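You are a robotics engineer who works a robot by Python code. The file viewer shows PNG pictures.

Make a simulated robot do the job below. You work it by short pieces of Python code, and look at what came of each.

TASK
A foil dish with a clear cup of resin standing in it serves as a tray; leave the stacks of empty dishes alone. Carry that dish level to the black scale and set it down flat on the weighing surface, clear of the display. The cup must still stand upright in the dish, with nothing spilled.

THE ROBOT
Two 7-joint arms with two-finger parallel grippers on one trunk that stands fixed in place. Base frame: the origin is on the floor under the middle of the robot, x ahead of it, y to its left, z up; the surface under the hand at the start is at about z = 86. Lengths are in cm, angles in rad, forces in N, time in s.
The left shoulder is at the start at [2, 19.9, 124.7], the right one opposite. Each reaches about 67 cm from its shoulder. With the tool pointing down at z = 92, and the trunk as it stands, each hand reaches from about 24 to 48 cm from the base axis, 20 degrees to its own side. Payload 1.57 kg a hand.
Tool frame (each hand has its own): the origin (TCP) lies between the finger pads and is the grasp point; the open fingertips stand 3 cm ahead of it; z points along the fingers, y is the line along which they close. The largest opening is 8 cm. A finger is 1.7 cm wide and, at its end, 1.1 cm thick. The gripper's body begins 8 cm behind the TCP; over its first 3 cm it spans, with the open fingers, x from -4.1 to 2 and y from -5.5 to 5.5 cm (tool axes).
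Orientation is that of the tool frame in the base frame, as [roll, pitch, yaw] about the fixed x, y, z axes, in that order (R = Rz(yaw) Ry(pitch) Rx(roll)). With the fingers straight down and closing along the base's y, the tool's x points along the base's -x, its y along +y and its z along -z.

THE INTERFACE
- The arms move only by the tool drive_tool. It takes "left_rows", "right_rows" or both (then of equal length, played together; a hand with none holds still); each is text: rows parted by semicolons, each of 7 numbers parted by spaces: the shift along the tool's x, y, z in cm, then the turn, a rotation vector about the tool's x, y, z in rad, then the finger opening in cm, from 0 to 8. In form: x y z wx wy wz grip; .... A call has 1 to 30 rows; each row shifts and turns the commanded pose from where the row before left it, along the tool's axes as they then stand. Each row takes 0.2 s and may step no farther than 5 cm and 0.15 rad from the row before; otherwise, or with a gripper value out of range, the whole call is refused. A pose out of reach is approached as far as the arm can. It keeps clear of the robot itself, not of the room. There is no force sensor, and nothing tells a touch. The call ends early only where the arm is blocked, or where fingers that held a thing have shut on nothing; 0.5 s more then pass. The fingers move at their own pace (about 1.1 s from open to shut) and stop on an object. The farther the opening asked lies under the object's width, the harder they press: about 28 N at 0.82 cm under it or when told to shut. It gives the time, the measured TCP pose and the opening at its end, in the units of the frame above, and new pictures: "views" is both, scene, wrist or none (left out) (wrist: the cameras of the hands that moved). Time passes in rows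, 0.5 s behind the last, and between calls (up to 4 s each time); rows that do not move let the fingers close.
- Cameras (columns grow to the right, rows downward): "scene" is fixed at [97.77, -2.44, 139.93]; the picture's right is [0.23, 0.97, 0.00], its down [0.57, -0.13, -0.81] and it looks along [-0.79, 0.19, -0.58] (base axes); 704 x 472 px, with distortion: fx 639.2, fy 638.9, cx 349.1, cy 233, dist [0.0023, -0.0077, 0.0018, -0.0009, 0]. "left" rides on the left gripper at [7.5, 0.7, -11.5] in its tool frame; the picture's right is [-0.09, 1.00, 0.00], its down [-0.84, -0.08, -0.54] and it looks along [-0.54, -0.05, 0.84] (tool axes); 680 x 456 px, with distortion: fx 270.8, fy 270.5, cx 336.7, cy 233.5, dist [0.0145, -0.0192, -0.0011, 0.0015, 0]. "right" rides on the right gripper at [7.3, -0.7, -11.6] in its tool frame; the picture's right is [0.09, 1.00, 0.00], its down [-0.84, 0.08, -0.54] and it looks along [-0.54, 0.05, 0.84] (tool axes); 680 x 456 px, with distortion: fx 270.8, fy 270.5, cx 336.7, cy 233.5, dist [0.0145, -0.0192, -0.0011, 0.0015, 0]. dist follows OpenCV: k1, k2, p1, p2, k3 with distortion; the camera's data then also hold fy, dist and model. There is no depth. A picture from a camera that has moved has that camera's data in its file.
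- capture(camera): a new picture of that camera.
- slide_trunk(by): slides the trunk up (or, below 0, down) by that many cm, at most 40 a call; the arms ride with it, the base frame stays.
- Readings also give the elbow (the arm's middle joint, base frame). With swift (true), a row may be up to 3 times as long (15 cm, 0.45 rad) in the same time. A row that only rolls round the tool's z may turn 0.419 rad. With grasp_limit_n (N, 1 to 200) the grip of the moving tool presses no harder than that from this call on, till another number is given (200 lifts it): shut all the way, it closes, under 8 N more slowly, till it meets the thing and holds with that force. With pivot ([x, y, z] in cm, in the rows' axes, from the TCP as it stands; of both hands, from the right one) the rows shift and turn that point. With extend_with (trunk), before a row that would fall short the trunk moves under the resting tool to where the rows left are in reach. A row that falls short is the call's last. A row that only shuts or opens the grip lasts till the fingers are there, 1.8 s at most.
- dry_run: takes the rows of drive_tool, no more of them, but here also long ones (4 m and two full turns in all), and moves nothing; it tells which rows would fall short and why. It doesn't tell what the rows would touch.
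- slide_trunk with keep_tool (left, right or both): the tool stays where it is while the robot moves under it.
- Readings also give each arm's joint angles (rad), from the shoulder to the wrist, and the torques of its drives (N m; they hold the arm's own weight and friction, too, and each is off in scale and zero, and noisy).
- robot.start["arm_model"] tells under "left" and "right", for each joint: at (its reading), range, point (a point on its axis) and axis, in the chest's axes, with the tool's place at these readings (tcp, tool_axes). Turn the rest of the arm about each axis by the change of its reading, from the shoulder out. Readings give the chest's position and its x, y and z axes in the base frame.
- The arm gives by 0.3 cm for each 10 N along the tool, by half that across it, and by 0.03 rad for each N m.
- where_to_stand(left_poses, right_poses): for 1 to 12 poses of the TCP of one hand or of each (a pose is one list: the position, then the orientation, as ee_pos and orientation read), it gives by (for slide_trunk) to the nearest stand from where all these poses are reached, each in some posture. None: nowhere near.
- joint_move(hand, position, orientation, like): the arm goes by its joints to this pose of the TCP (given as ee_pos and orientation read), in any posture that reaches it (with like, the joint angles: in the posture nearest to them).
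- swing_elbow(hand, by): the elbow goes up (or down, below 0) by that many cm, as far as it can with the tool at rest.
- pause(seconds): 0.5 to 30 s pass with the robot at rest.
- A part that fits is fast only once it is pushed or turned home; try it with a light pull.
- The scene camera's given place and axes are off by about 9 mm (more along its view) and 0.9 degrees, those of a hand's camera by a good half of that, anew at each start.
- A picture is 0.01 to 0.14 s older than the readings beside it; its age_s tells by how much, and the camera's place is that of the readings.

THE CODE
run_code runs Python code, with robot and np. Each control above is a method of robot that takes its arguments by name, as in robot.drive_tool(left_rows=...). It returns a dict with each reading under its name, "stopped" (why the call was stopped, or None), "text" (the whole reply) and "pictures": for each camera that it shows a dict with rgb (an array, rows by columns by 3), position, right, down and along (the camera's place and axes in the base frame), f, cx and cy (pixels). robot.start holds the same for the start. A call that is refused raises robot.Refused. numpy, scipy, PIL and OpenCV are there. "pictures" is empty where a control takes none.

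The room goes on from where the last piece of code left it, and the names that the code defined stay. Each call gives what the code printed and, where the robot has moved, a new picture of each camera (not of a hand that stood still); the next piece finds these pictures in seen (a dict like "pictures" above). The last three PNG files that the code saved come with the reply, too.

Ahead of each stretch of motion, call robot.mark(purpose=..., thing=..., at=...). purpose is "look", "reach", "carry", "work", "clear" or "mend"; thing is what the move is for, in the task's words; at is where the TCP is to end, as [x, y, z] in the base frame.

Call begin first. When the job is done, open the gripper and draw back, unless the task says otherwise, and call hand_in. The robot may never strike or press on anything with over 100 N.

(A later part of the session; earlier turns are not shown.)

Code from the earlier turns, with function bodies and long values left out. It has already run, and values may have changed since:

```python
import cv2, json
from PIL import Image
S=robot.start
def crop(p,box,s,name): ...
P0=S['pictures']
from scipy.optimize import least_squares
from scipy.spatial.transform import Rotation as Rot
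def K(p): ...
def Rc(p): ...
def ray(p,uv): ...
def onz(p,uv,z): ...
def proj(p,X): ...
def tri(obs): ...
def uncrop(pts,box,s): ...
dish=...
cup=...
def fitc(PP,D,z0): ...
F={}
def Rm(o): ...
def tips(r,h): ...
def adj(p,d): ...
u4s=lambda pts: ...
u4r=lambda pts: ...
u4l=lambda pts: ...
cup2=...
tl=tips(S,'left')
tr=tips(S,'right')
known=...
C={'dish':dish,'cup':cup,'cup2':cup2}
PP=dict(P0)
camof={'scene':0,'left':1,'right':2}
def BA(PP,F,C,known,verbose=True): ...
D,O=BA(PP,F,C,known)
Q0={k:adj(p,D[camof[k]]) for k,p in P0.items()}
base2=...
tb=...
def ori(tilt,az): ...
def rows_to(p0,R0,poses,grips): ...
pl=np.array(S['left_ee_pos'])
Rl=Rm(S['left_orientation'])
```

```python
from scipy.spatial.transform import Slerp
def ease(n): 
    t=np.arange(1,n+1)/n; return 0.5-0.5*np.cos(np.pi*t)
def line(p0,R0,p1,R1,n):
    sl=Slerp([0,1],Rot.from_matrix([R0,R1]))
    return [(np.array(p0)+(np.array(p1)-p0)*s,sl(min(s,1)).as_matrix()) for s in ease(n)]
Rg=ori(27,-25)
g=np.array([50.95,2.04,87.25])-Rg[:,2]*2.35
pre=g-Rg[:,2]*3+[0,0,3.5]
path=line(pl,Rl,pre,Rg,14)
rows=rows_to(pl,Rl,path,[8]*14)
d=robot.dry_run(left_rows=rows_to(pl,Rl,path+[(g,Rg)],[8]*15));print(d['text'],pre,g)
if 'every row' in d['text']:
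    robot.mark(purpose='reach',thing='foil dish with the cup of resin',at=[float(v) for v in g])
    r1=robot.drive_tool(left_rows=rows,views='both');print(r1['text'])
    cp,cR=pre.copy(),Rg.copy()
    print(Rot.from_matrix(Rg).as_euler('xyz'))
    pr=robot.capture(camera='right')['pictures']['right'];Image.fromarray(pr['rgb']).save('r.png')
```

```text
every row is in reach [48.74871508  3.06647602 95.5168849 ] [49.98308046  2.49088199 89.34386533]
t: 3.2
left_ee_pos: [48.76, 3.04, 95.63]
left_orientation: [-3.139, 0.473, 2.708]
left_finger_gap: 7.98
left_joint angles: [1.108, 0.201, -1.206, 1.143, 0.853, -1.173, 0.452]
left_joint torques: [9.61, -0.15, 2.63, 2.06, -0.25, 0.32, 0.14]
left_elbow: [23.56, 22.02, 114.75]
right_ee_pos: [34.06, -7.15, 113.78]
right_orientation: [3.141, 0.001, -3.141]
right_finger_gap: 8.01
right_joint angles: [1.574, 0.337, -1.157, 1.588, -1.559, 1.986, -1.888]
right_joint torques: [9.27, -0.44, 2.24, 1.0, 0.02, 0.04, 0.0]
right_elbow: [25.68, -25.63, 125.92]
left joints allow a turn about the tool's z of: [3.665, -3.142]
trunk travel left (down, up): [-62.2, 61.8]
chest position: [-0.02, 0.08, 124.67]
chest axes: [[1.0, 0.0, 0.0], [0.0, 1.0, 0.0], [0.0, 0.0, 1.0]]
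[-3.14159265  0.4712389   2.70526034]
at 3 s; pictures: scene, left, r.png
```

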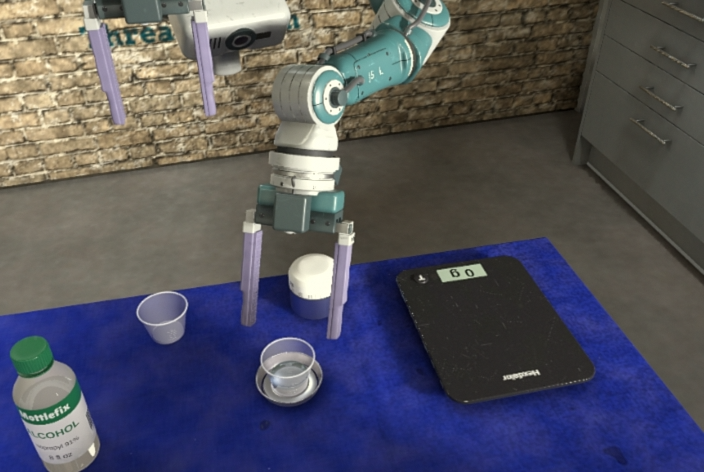

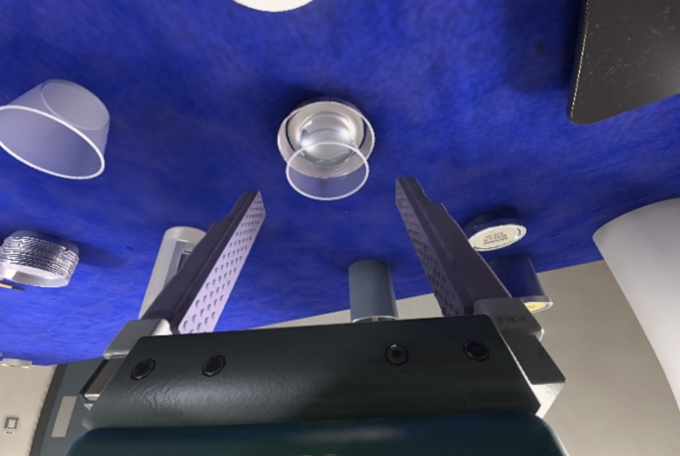

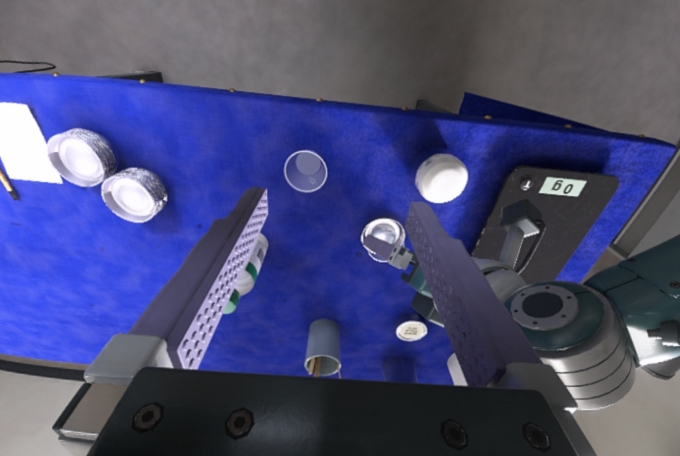

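```python
P1=dict(seen)
def circ(c,n=48): 
    a=np.linspace(0,2*np.pi,n,endpoint=False);return np.c_[c[0]+c[3]*np.cos(a),c[1]+c[3]*np.sin(a),np.full(n,c[2])]
def over(p,box,s,name,sets):
    im=Image.fromarray(p['rgb']).crop(box);im=np.array(im.resize((im.width*s,im.height*s),Image.BICUBIC))
    for X in sets:
        for uv in proj(p,X):
            c=(uv-box[:2]+.5)*s-.5;cv2.circle(im,(int(round(c[0])),int(round(c[1]))),2,(255,0,0),-1)
    Image.fromarray(im).save(name)
ql=adj(P1['left'],D[1]);qs=adj(P1['scene'],D[0]);qr=adj(pr,D[2])
over(ql,(240,80,420,230),7,'a.png',[circ(O['dish']),circ(O['cup']),tips(r1,'left')])
over(qs,(225,280,365,420),8,'b.png',[circ(O['dish']),circ(O['cup']),tips(r1,'left')])
over(qr,(350,170,570,330),5,'c.png',[ql['position'],tips(r1,'left')])
```

```text
at 3 s; pictures: a.png, b.png, c.png
```

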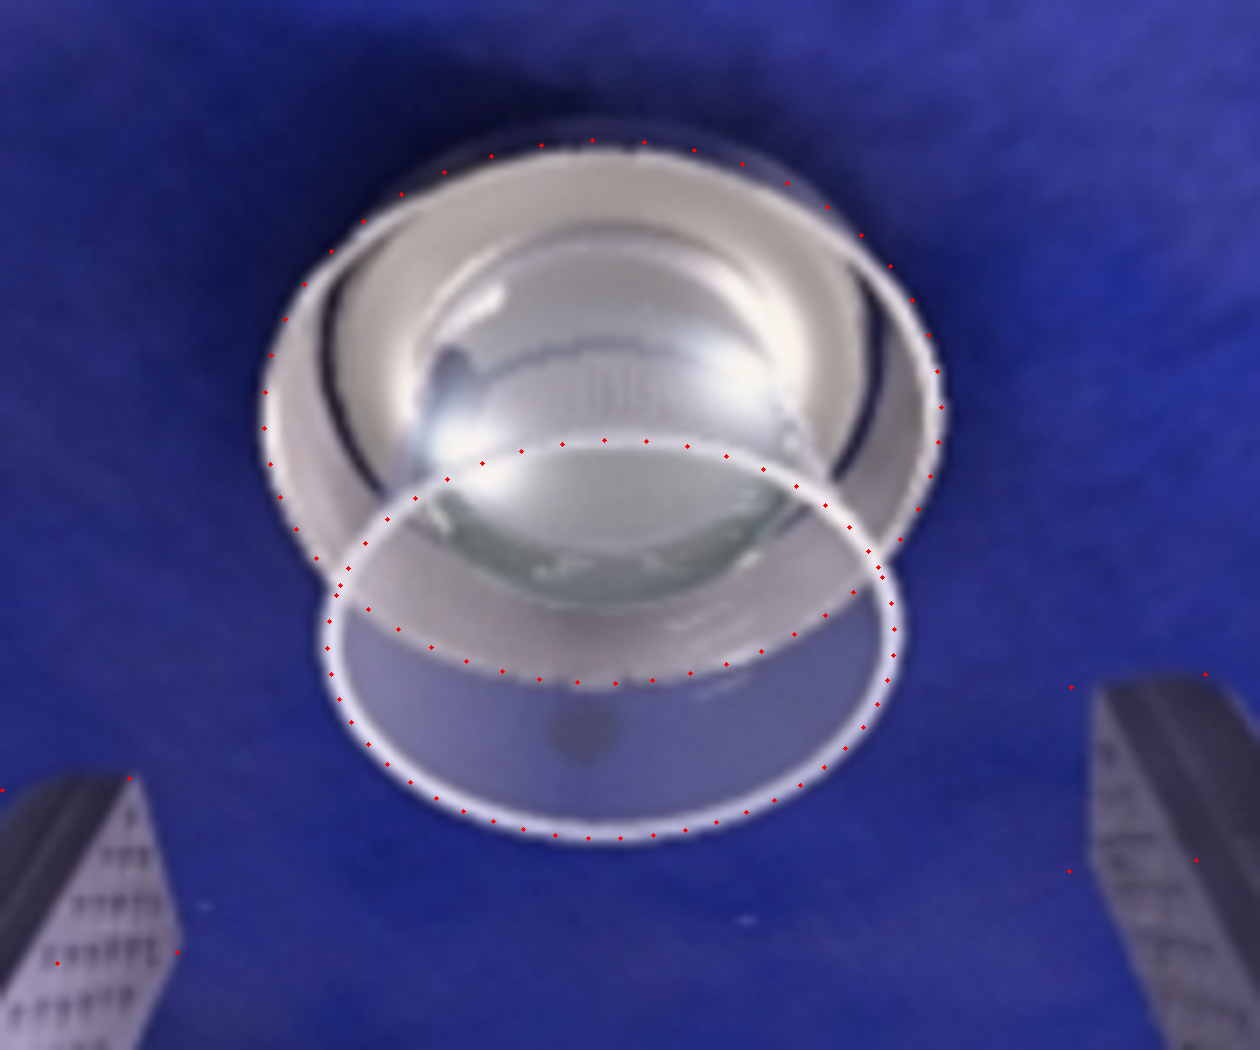

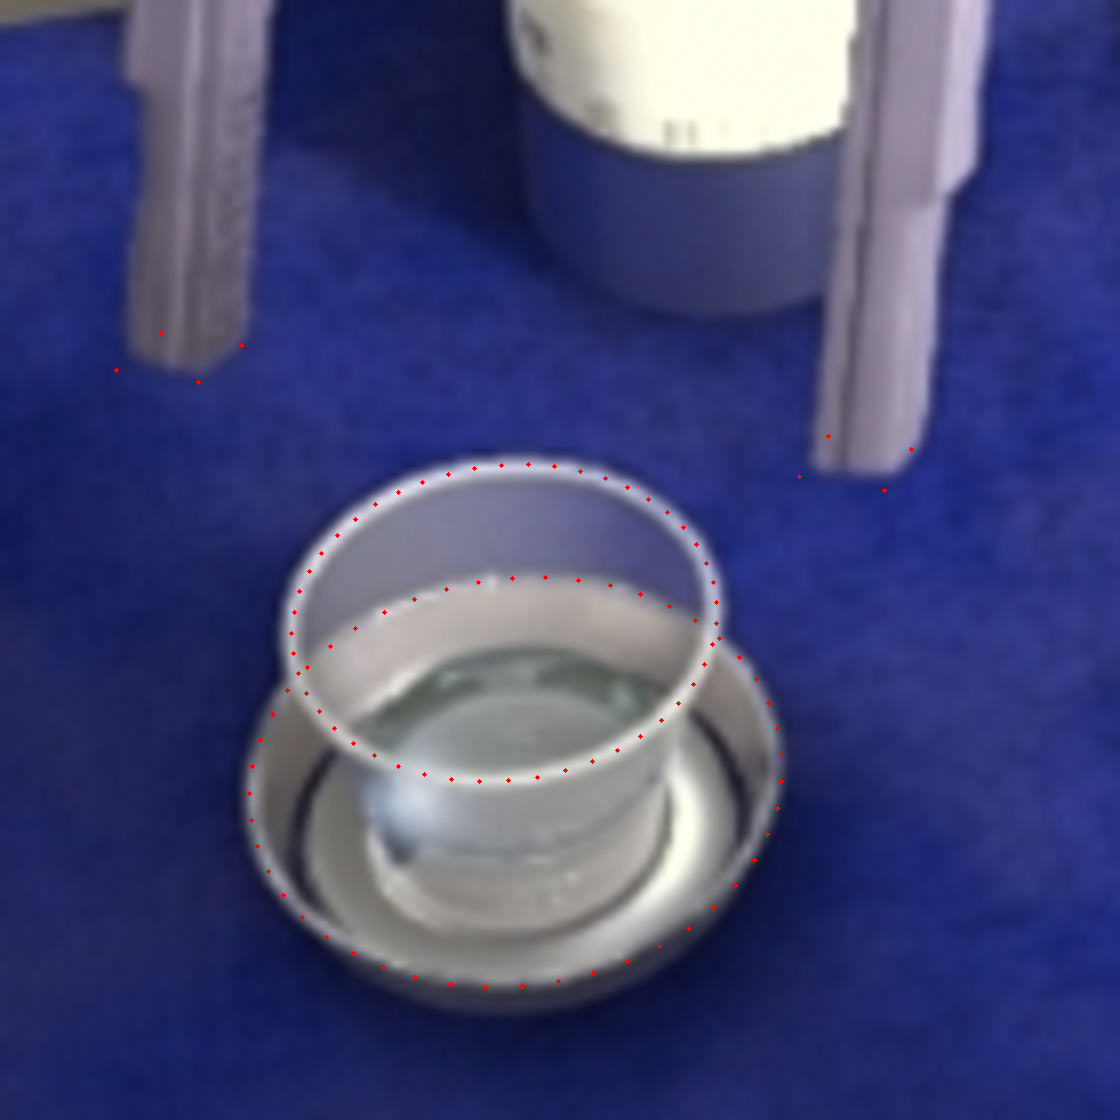

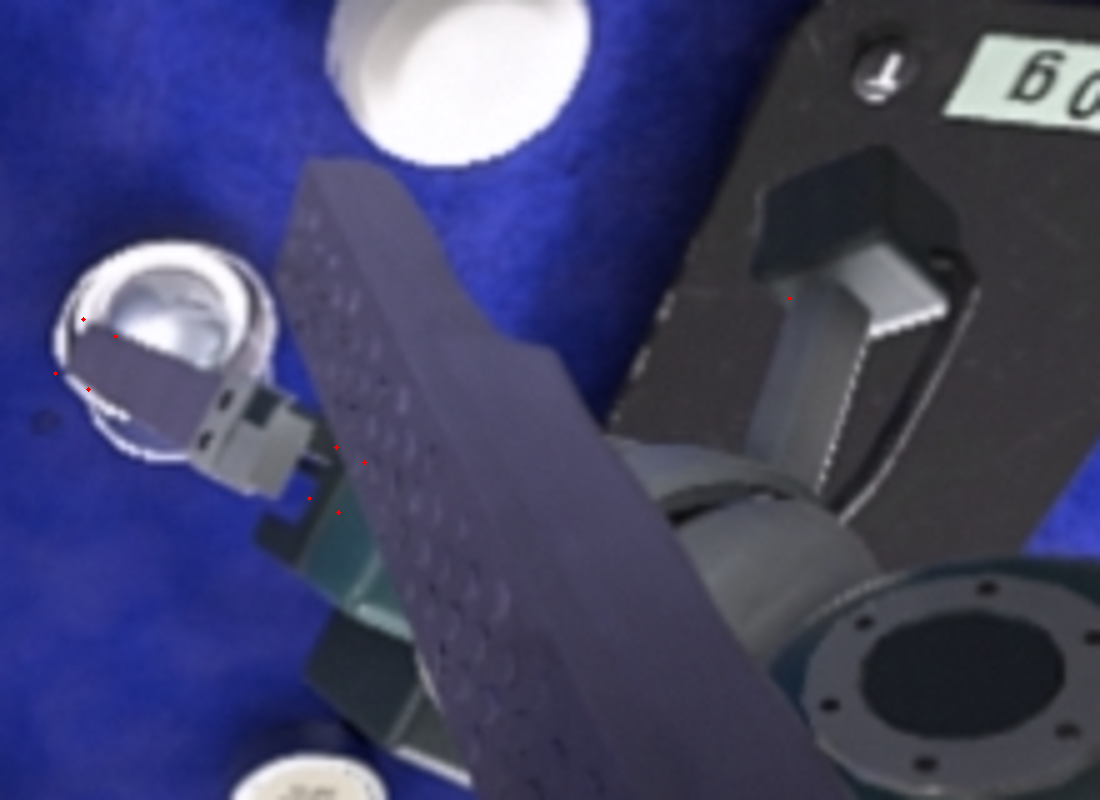

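```python
sp=uncrop([(582,730)],(240,80),7)[0]
X,e=tri([(ql,sp),(Q0['scene'],F['spot']['scene']),(Q0['right'],F['spot']['right'])]);print('table spot',X,e)
print('speck',tri([(ql,uncrop([(746,920)],(240,80),7)[0]),(Q0['scene'],u4s([(1076,955)])[0])]))
dc=np.array([50.96,2.04,87.17])
g=dc-Rg[:,2]*2.3-Rg[:,1]*0.05
print(g)
if X[2]<86.15:
    path=[]
    for s in ease(9):
        b=(1-s)**2*cp+2*s*(1-s)*(g+[0,0,2.5])+s*s*g
        path.append((b,Rg))
    robot.mark(purpose='reach',thing='foil dish with the cup of resin',at=[float(v) for v in g])
    r2=robot.drive_tool(left_rows=rows_to(cp,cR,path,[8]*9),views='both');print(r2['text']);cp=g.copy()
    P2=r2['pictures'];ql=adj(P2['left'],D[1]);qs=adj(P2['scene'],D[0])
    over(ql,(230,120,430,290),6,'a.png',[circ(O['dish']),circ(O['cup']),tips(r2,'left')])
    over(qs,(225,290,365,430),8,'b.png',[circ(O['dish']),circ(O['cup']),tips(r2,'left')])
```

```text
table spot [55.71059241 -1.24854082 86.04335274] [array([0.1, 0.5]), array([ 0.8, -0.1]), array([-0.4, -0.3])]
speck (array([60.81695304, -1.47032663, 86.0508321 ]), [array([-0.,  0.]), array([0.1, 0. ])])
[49.9925223   2.43597337 89.21931501]
t: 5.4
left_ee_pos: [49.91, 2.35, 89.25]
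left_orientation: [-3.137, 0.473, 2.708]
left_finger_gap: 7.98
left_joint angles: [1.04, 0.023, -1.215, 0.731, 0.845, -0.929, 0.288]
left_joint torques: [10.56, -0.62, 1.62, 2.43, -0.19, 0.23, 0.09]
left_elbow: [23.12, 18.14, 113.73]
right_ee_pos: [34.07, -7.16, 113.78]
right_orientation: [3.141, 0.001, -3.141]
right_finger_gap: 8.01
right_joint angles: [1.574, 0.337, -1.157, 1.588, -1.559, 1.986, -1.888]
right_joint torques: [9.26, -0.71, 2.45, 1.18, 0.05, 0.03, -0.02]
right_elbow: [25.68, -25.63, 125.92]
left joints allow a turn about the tool's z of: [3.316, -3.142]
trunk travel left (down, up): [-62.2, 61.8]
chest position: [-0.02, 0.08, 124.67]
chest axes: [[1.0, 0.0, 0.0], [0.0, 1.0, -0.0001], [0.0, 0.0001, 1.0]]
at 5 s; pictures: scene, left, a.png, b.png
```

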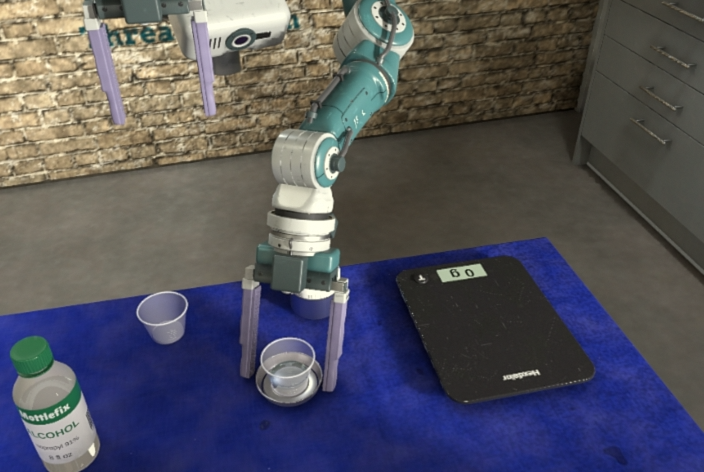

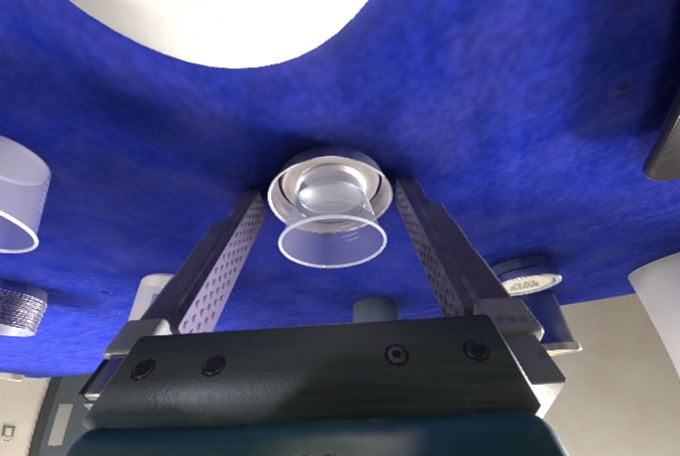

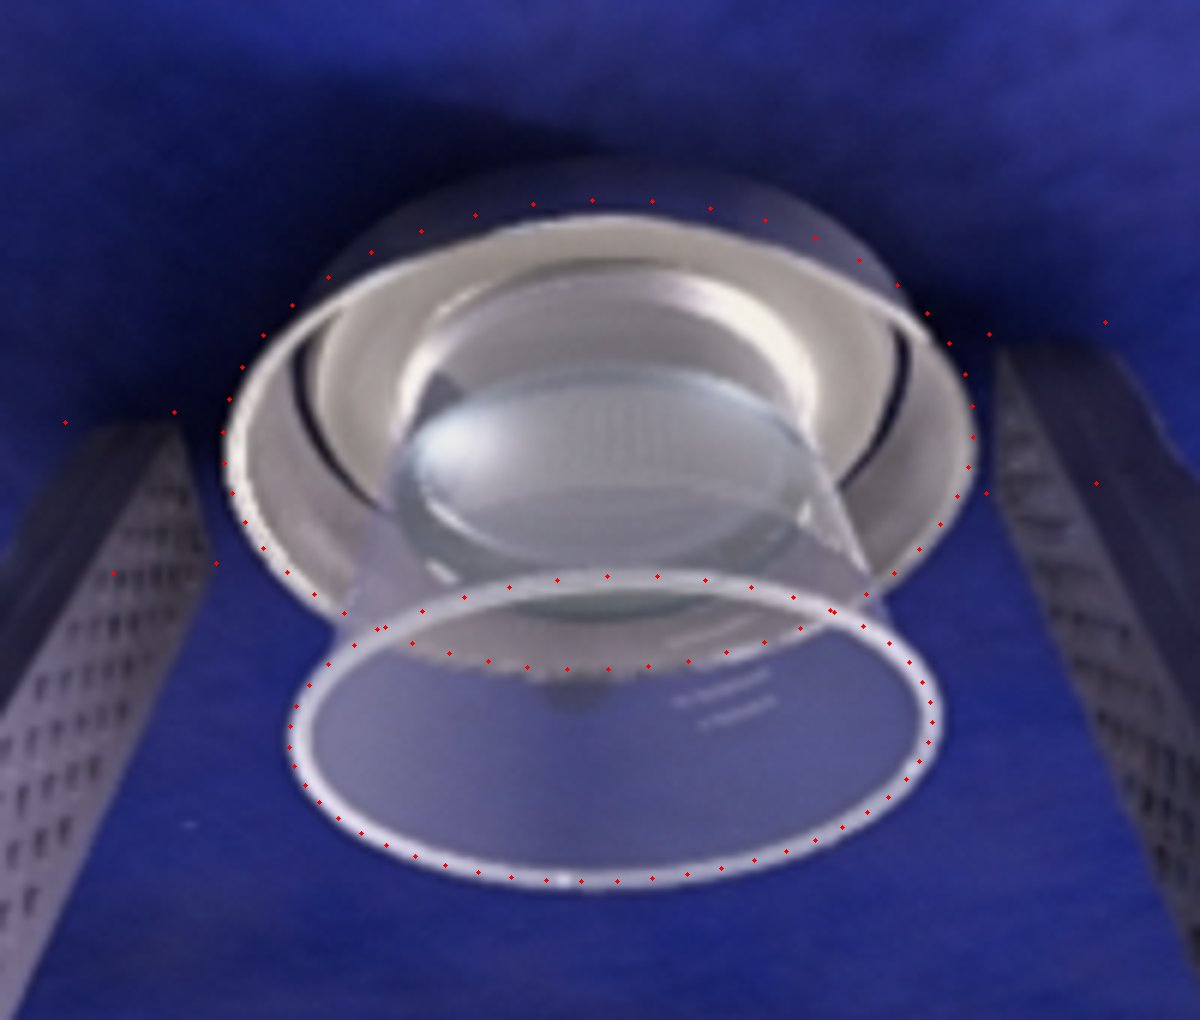

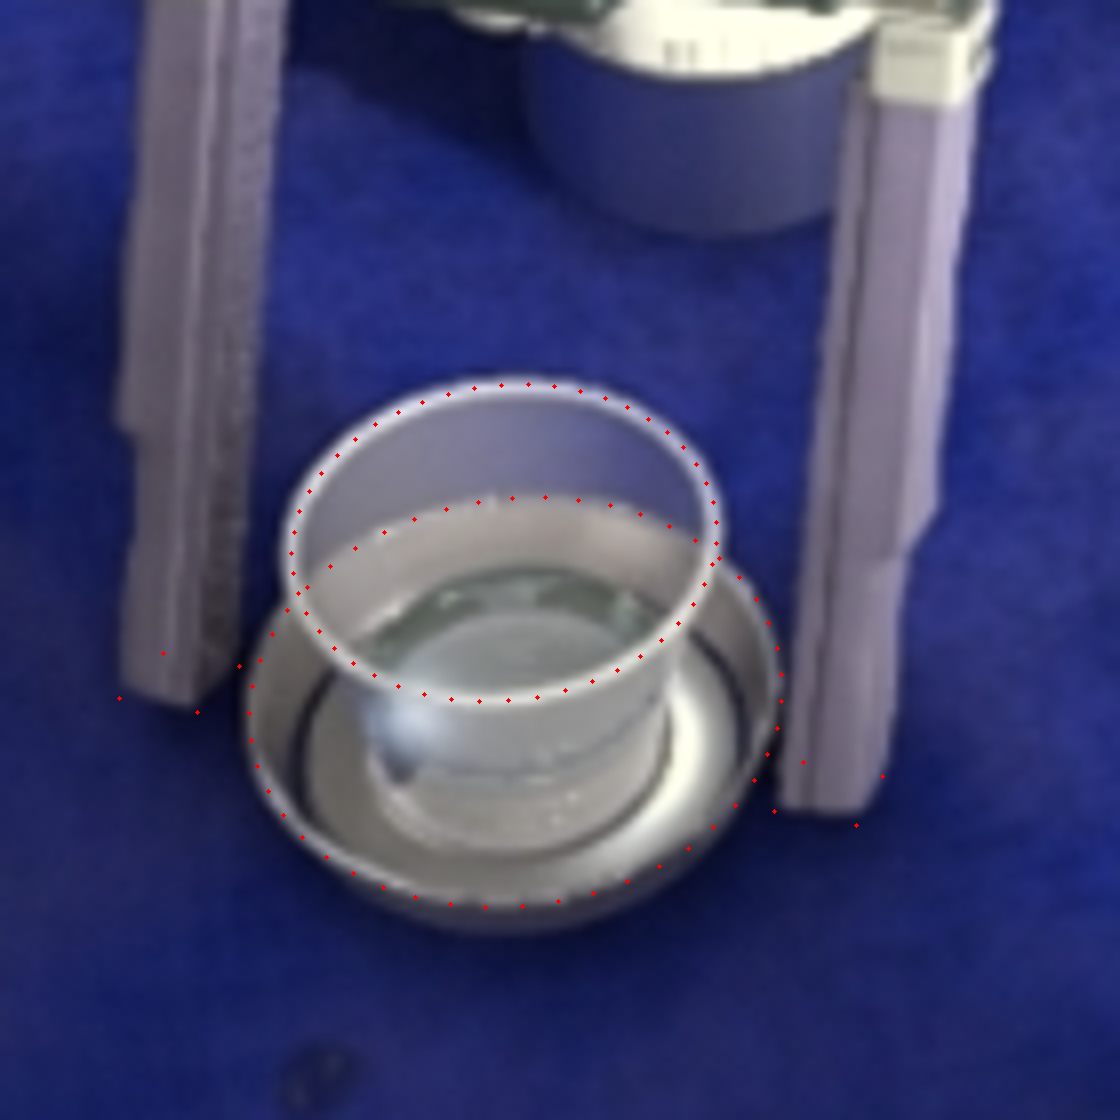

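```python
robot.mark(purpose='reach',thing='foil dish with the cup of resin',at=[float(v) for v in g])
r3=robot.drive_tool(left_rows='0 0 0 0 0 0 0',grasp_limit_n=3,views='both');print(r3['text'])
def show(r,sets=[],sbox=(225,290,365,430)):
    P=r['pictures'];ql=adj(P['left'],D[1]);qs=adj(P['scene'],D[0])
    over(ql,(230,120,430,290),6,'a.png',sets);over(qs,sbox,8,'b.png',sets)
show(r3,[circ(O['dish']),circ(O['cup'])])
```

```text
t: 6.7
left_ee_pos: [50.03, 2.32, 89.32]
left_orientation: [-3.137, 0.473, 2.708]
left_finger_gap: 6.91
left_joint angles: [1.04, 0.024, -1.215, 0.733, 0.845, -0.93, 0.286]
left_joint torques: [9.39, -0.59, 1.83, 1.61, -0.16, 0.36, 0.04]
left_elbow: [23.12, 18.14, 113.73]
right_ee_pos: [34.07, -7.15, 113.78]
right_orientation: [3.141, 0.001, -3.141]
right_finger_gap: 8.01
right_joint angles: [1.574, 0.337, -1.157, 1.588, -1.559, 1.986, -1.888]
right_joint torques: [9.5, -0.81, 2.46, 1.17, 0.01, 0.05, 0.0]
right_elbow: [25.68, -25.63, 125.92]
left joints allow a turn about the tool's z of: [3.316, -3.142]
trunk travel left (down, up): [-62.2, 61.8]
chest position: [-0.02, 0.08, 124.67]
chest axes: [[1.0, 0.0, 0.0], [0.0, 1.0, 0.0], [0.0, 0.0, 1.0]]
at 7 s; pictures: scene, left, a.png, b.png
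```

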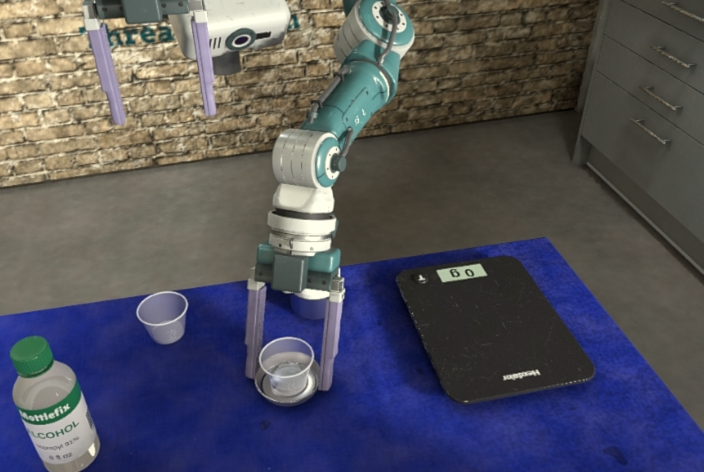

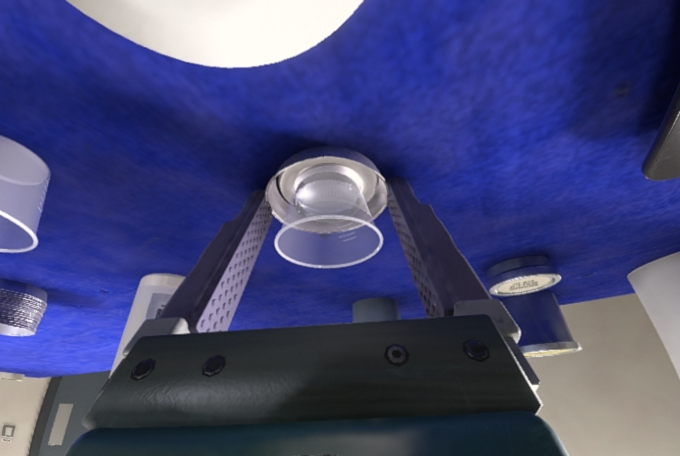

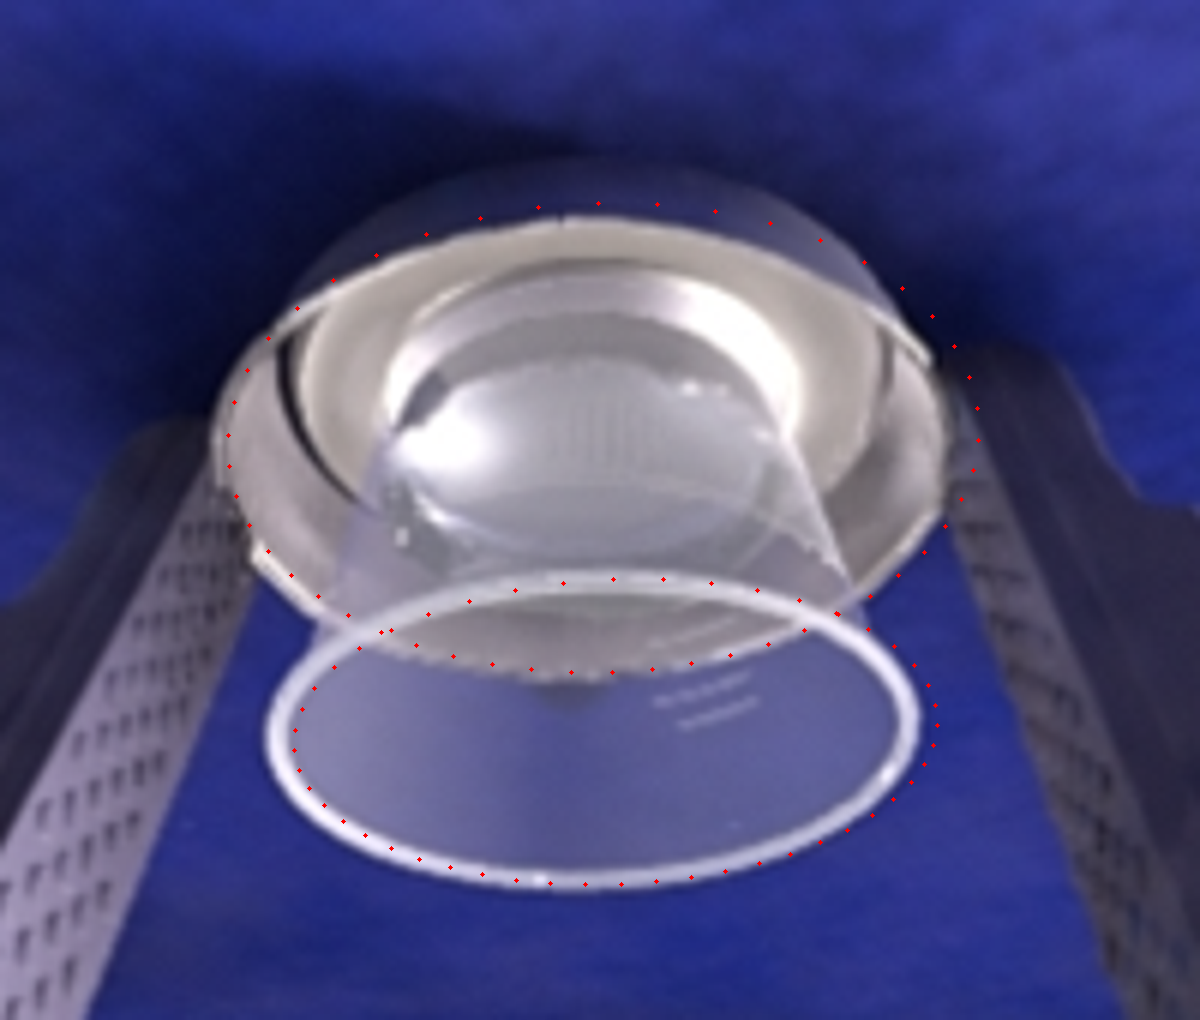

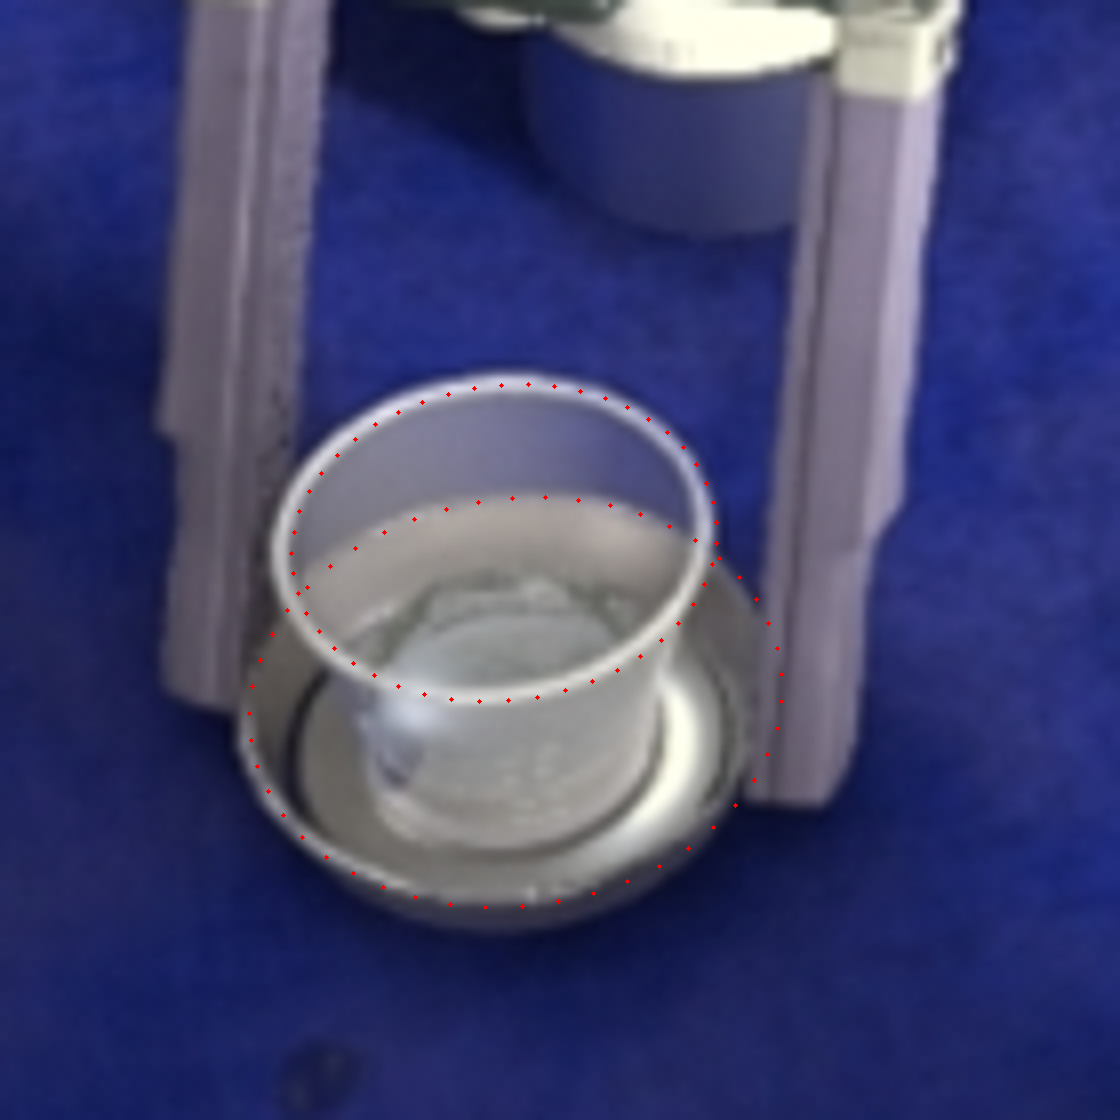

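```python
up=cp+[0,0,4.2]
robot.mark(purpose='carry',thing='foil dish with the cup of resin',at=[float(v) for v in up])
path=line(cp,cR,up,cR,8)
r4=robot.drive_tool(left_rows=rows_to(cp,cR,path,[0]*8),views='both');print(r4['text']);cp=up.copy()
off=np.array([-.07,-.15,4.2,0])
show(r4,[circ(O['dish']+off),circ(O['cup']+off)],(225,260,365,400))
```

```text
t: 8.8
left_ee_pos: [50.04, 2.29, 93.48]
left_orientation: [-3.137, 0.473, 2.708]
left_finger_gap: 6.91
left_joint angles: [1.093, 0.103, -1.19, 0.937, 0.841, -1.082, 0.363]
left_joint torques: [10.25, -1.55, 2.26, 1.96, -0.27, 0.32, 0.05]
left_elbow: [23.67, 19.95, 114.55]
right_ee_pos: [34.07, -7.16, 113.78]
right_orientation: [3.141, 0.001, -3.141]
right_finger_gap: 8.01
right_joint angles: [1.574, 0.337, -1.157, 1.588, -1.559, 1.986, -1.888]
right_joint torques: [9.39, -0.94, 2.41, 1.14, 0.02, 0.06, -0.02]
right_elbow: [25.68, -25.63, 125.92]
left joints allow a turn about the tool's z of: [3.491, -3.142]
trunk travel left (down, up): [-62.2, 61.8]
chest position: [-0.02, 0.08, 124.67]
chest axes: [[1.0, 0.0, 0.0], [0.0, 1.0, 0.0], [0.0, 0.0, 1.0]]
at 9 s; pictures: scene, left, a.png, b.png
```

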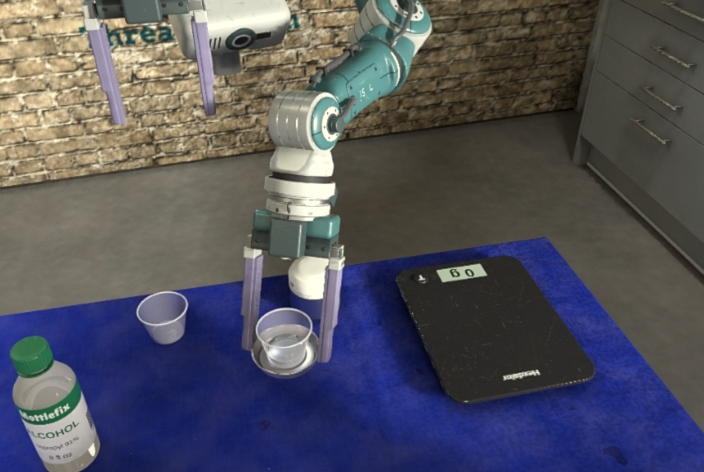

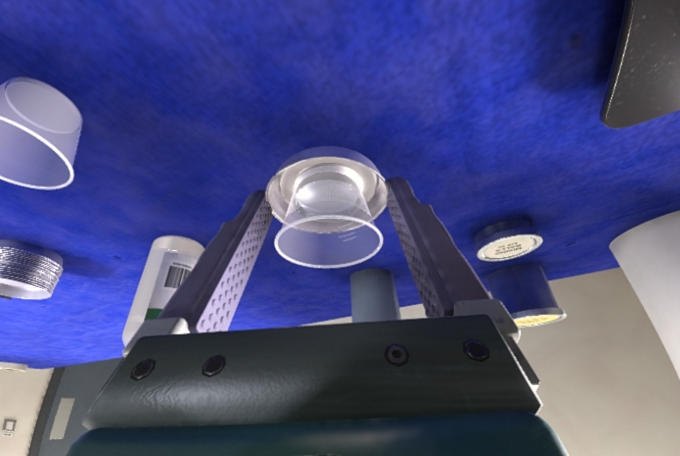

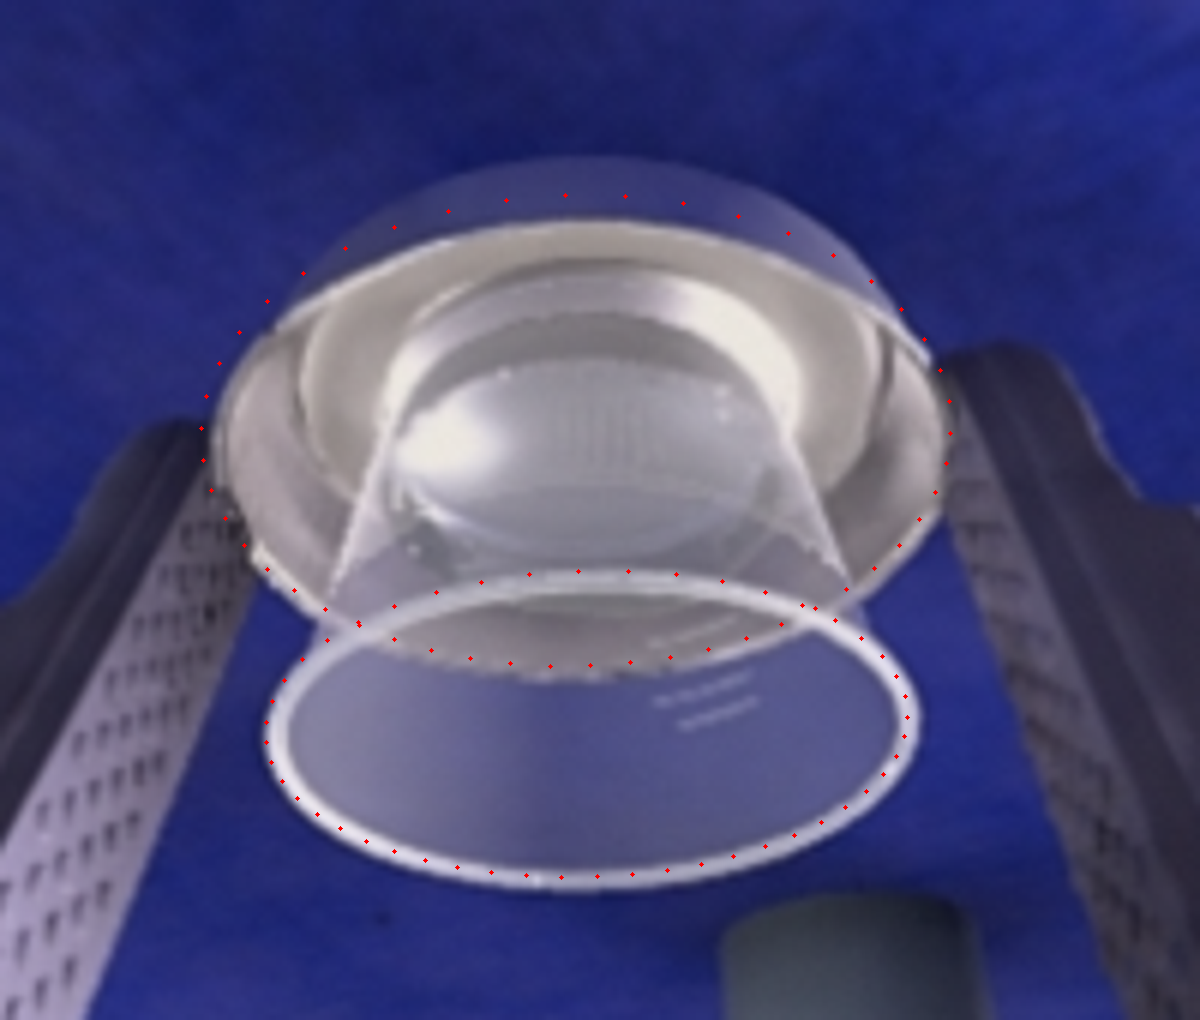

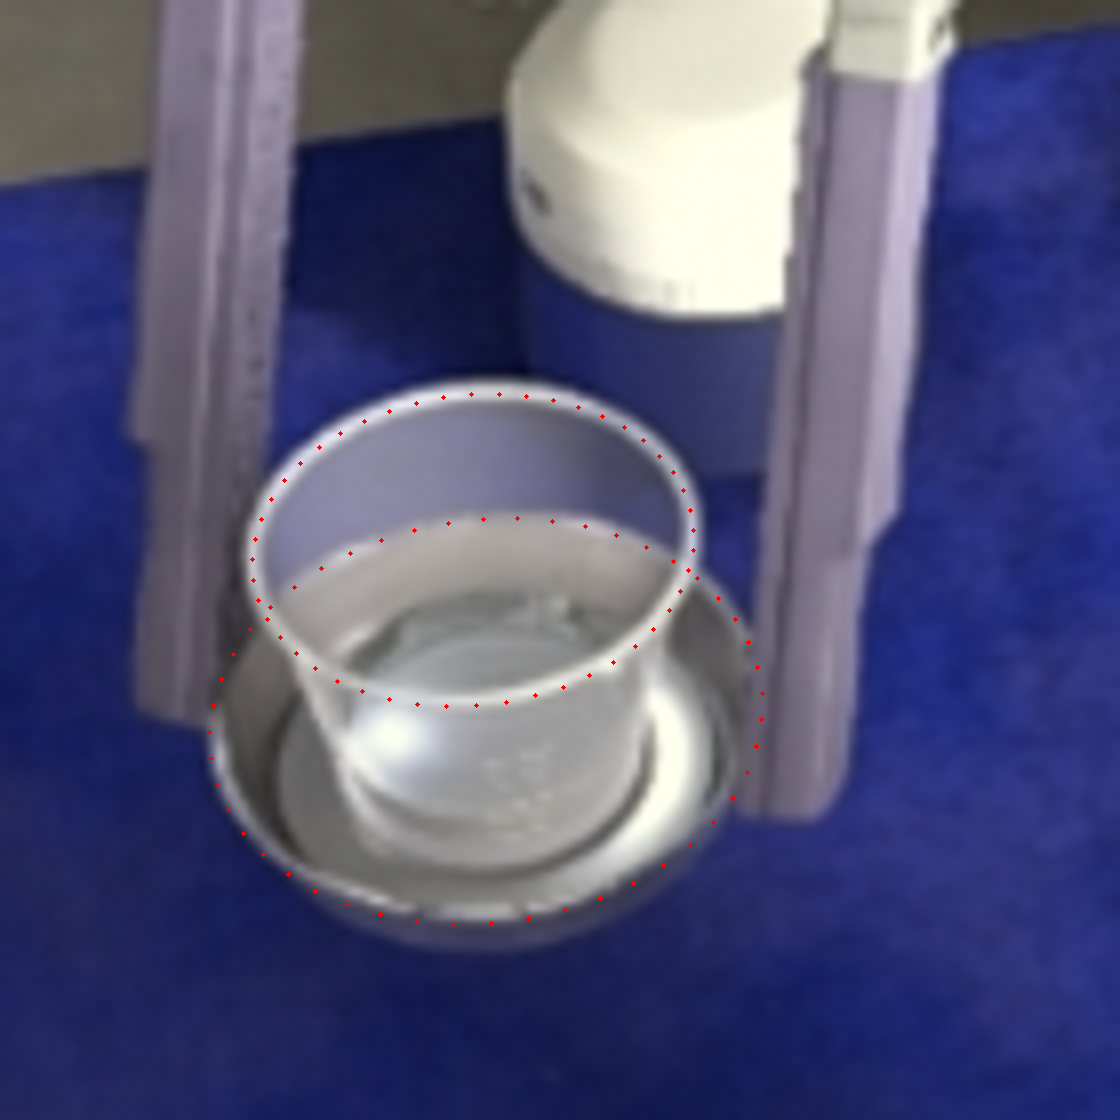

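```python
place=g+np.array([49.6-50.9,26.0-1.9,1.87])
above=place+[0,0,1.0]
n=18;path=[]
for s in ease(n):
    q=cp+(above-cp)*s; q[2]=cp[2]+(above[2]-cp[2])*s**6
    path.append((q,cR))
rows=rows_to(cp,cR,path,[0]*n)
d=robot.dry_run(left_rows=rows);print(d['text'])
if 'every row' in d['text']:
    robot.mark(purpose='carry',thing='foil dish with the cup of resin',at=[float(v) for v in place])
    r5=robot.drive_tool(left_rows=rows,views='both');print(r5['text']);cp=above.copy()
    off=np.r_[above-g+[-.07,-.15,0],0]
    show(r5,[circ(O['dish']+off),circ(O['cup']+off)],(430,250,570,390))
    Image.fromarray(r5['pictures']['left']['rgb']).crop((100,0,560,330)).resize((1380,990),Image.BICUBIC).save('c.png')
```

```text
every row is in reach
t: 12.7
left_ee_pos: [48.46, 26.36, 92.07]
left_orientation: [-3.137, 0.473, 2.708]
left_finger_gap: 6.91
left_joint angles: [0.942, 0.744, -1.031, 1.131, 1.213, -0.986, -0.175]
left_joint torques: [8.65, 1.96, 2.77, 1.3, -0.08, 0.46, 0.08]
left_elbow: [17.95, 34.39, 114.41]
right_ee_pos: [34.06, -7.15, 113.78]
right_orientation: [3.141, 0.001, -3.141]
right_finger_gap: 8.01
right_joint angles: [1.576, 0.337, -1.155, 1.587, -1.559, 1.988, -1.888]
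right_joint torques: [9.51, -0.9, 2.42, 1.11, 0.03, 0.07, 0.0]
right_elbow: [25.32, -25.85, 125.92]
left joints allow a turn about the tool's z of: [2.793, -3.316]
trunk travel left (down, up): [-62.2, 61.8]
chest position: [0.01, -0.0, 124.67]
chest axes: [[1.0, 0.0, 0.0], [0.0, 1.0, 0.0], [0.0, 0.0, 1.0]]
at 13 s; pictures: scene, left, a.png, b.png, c.png
```

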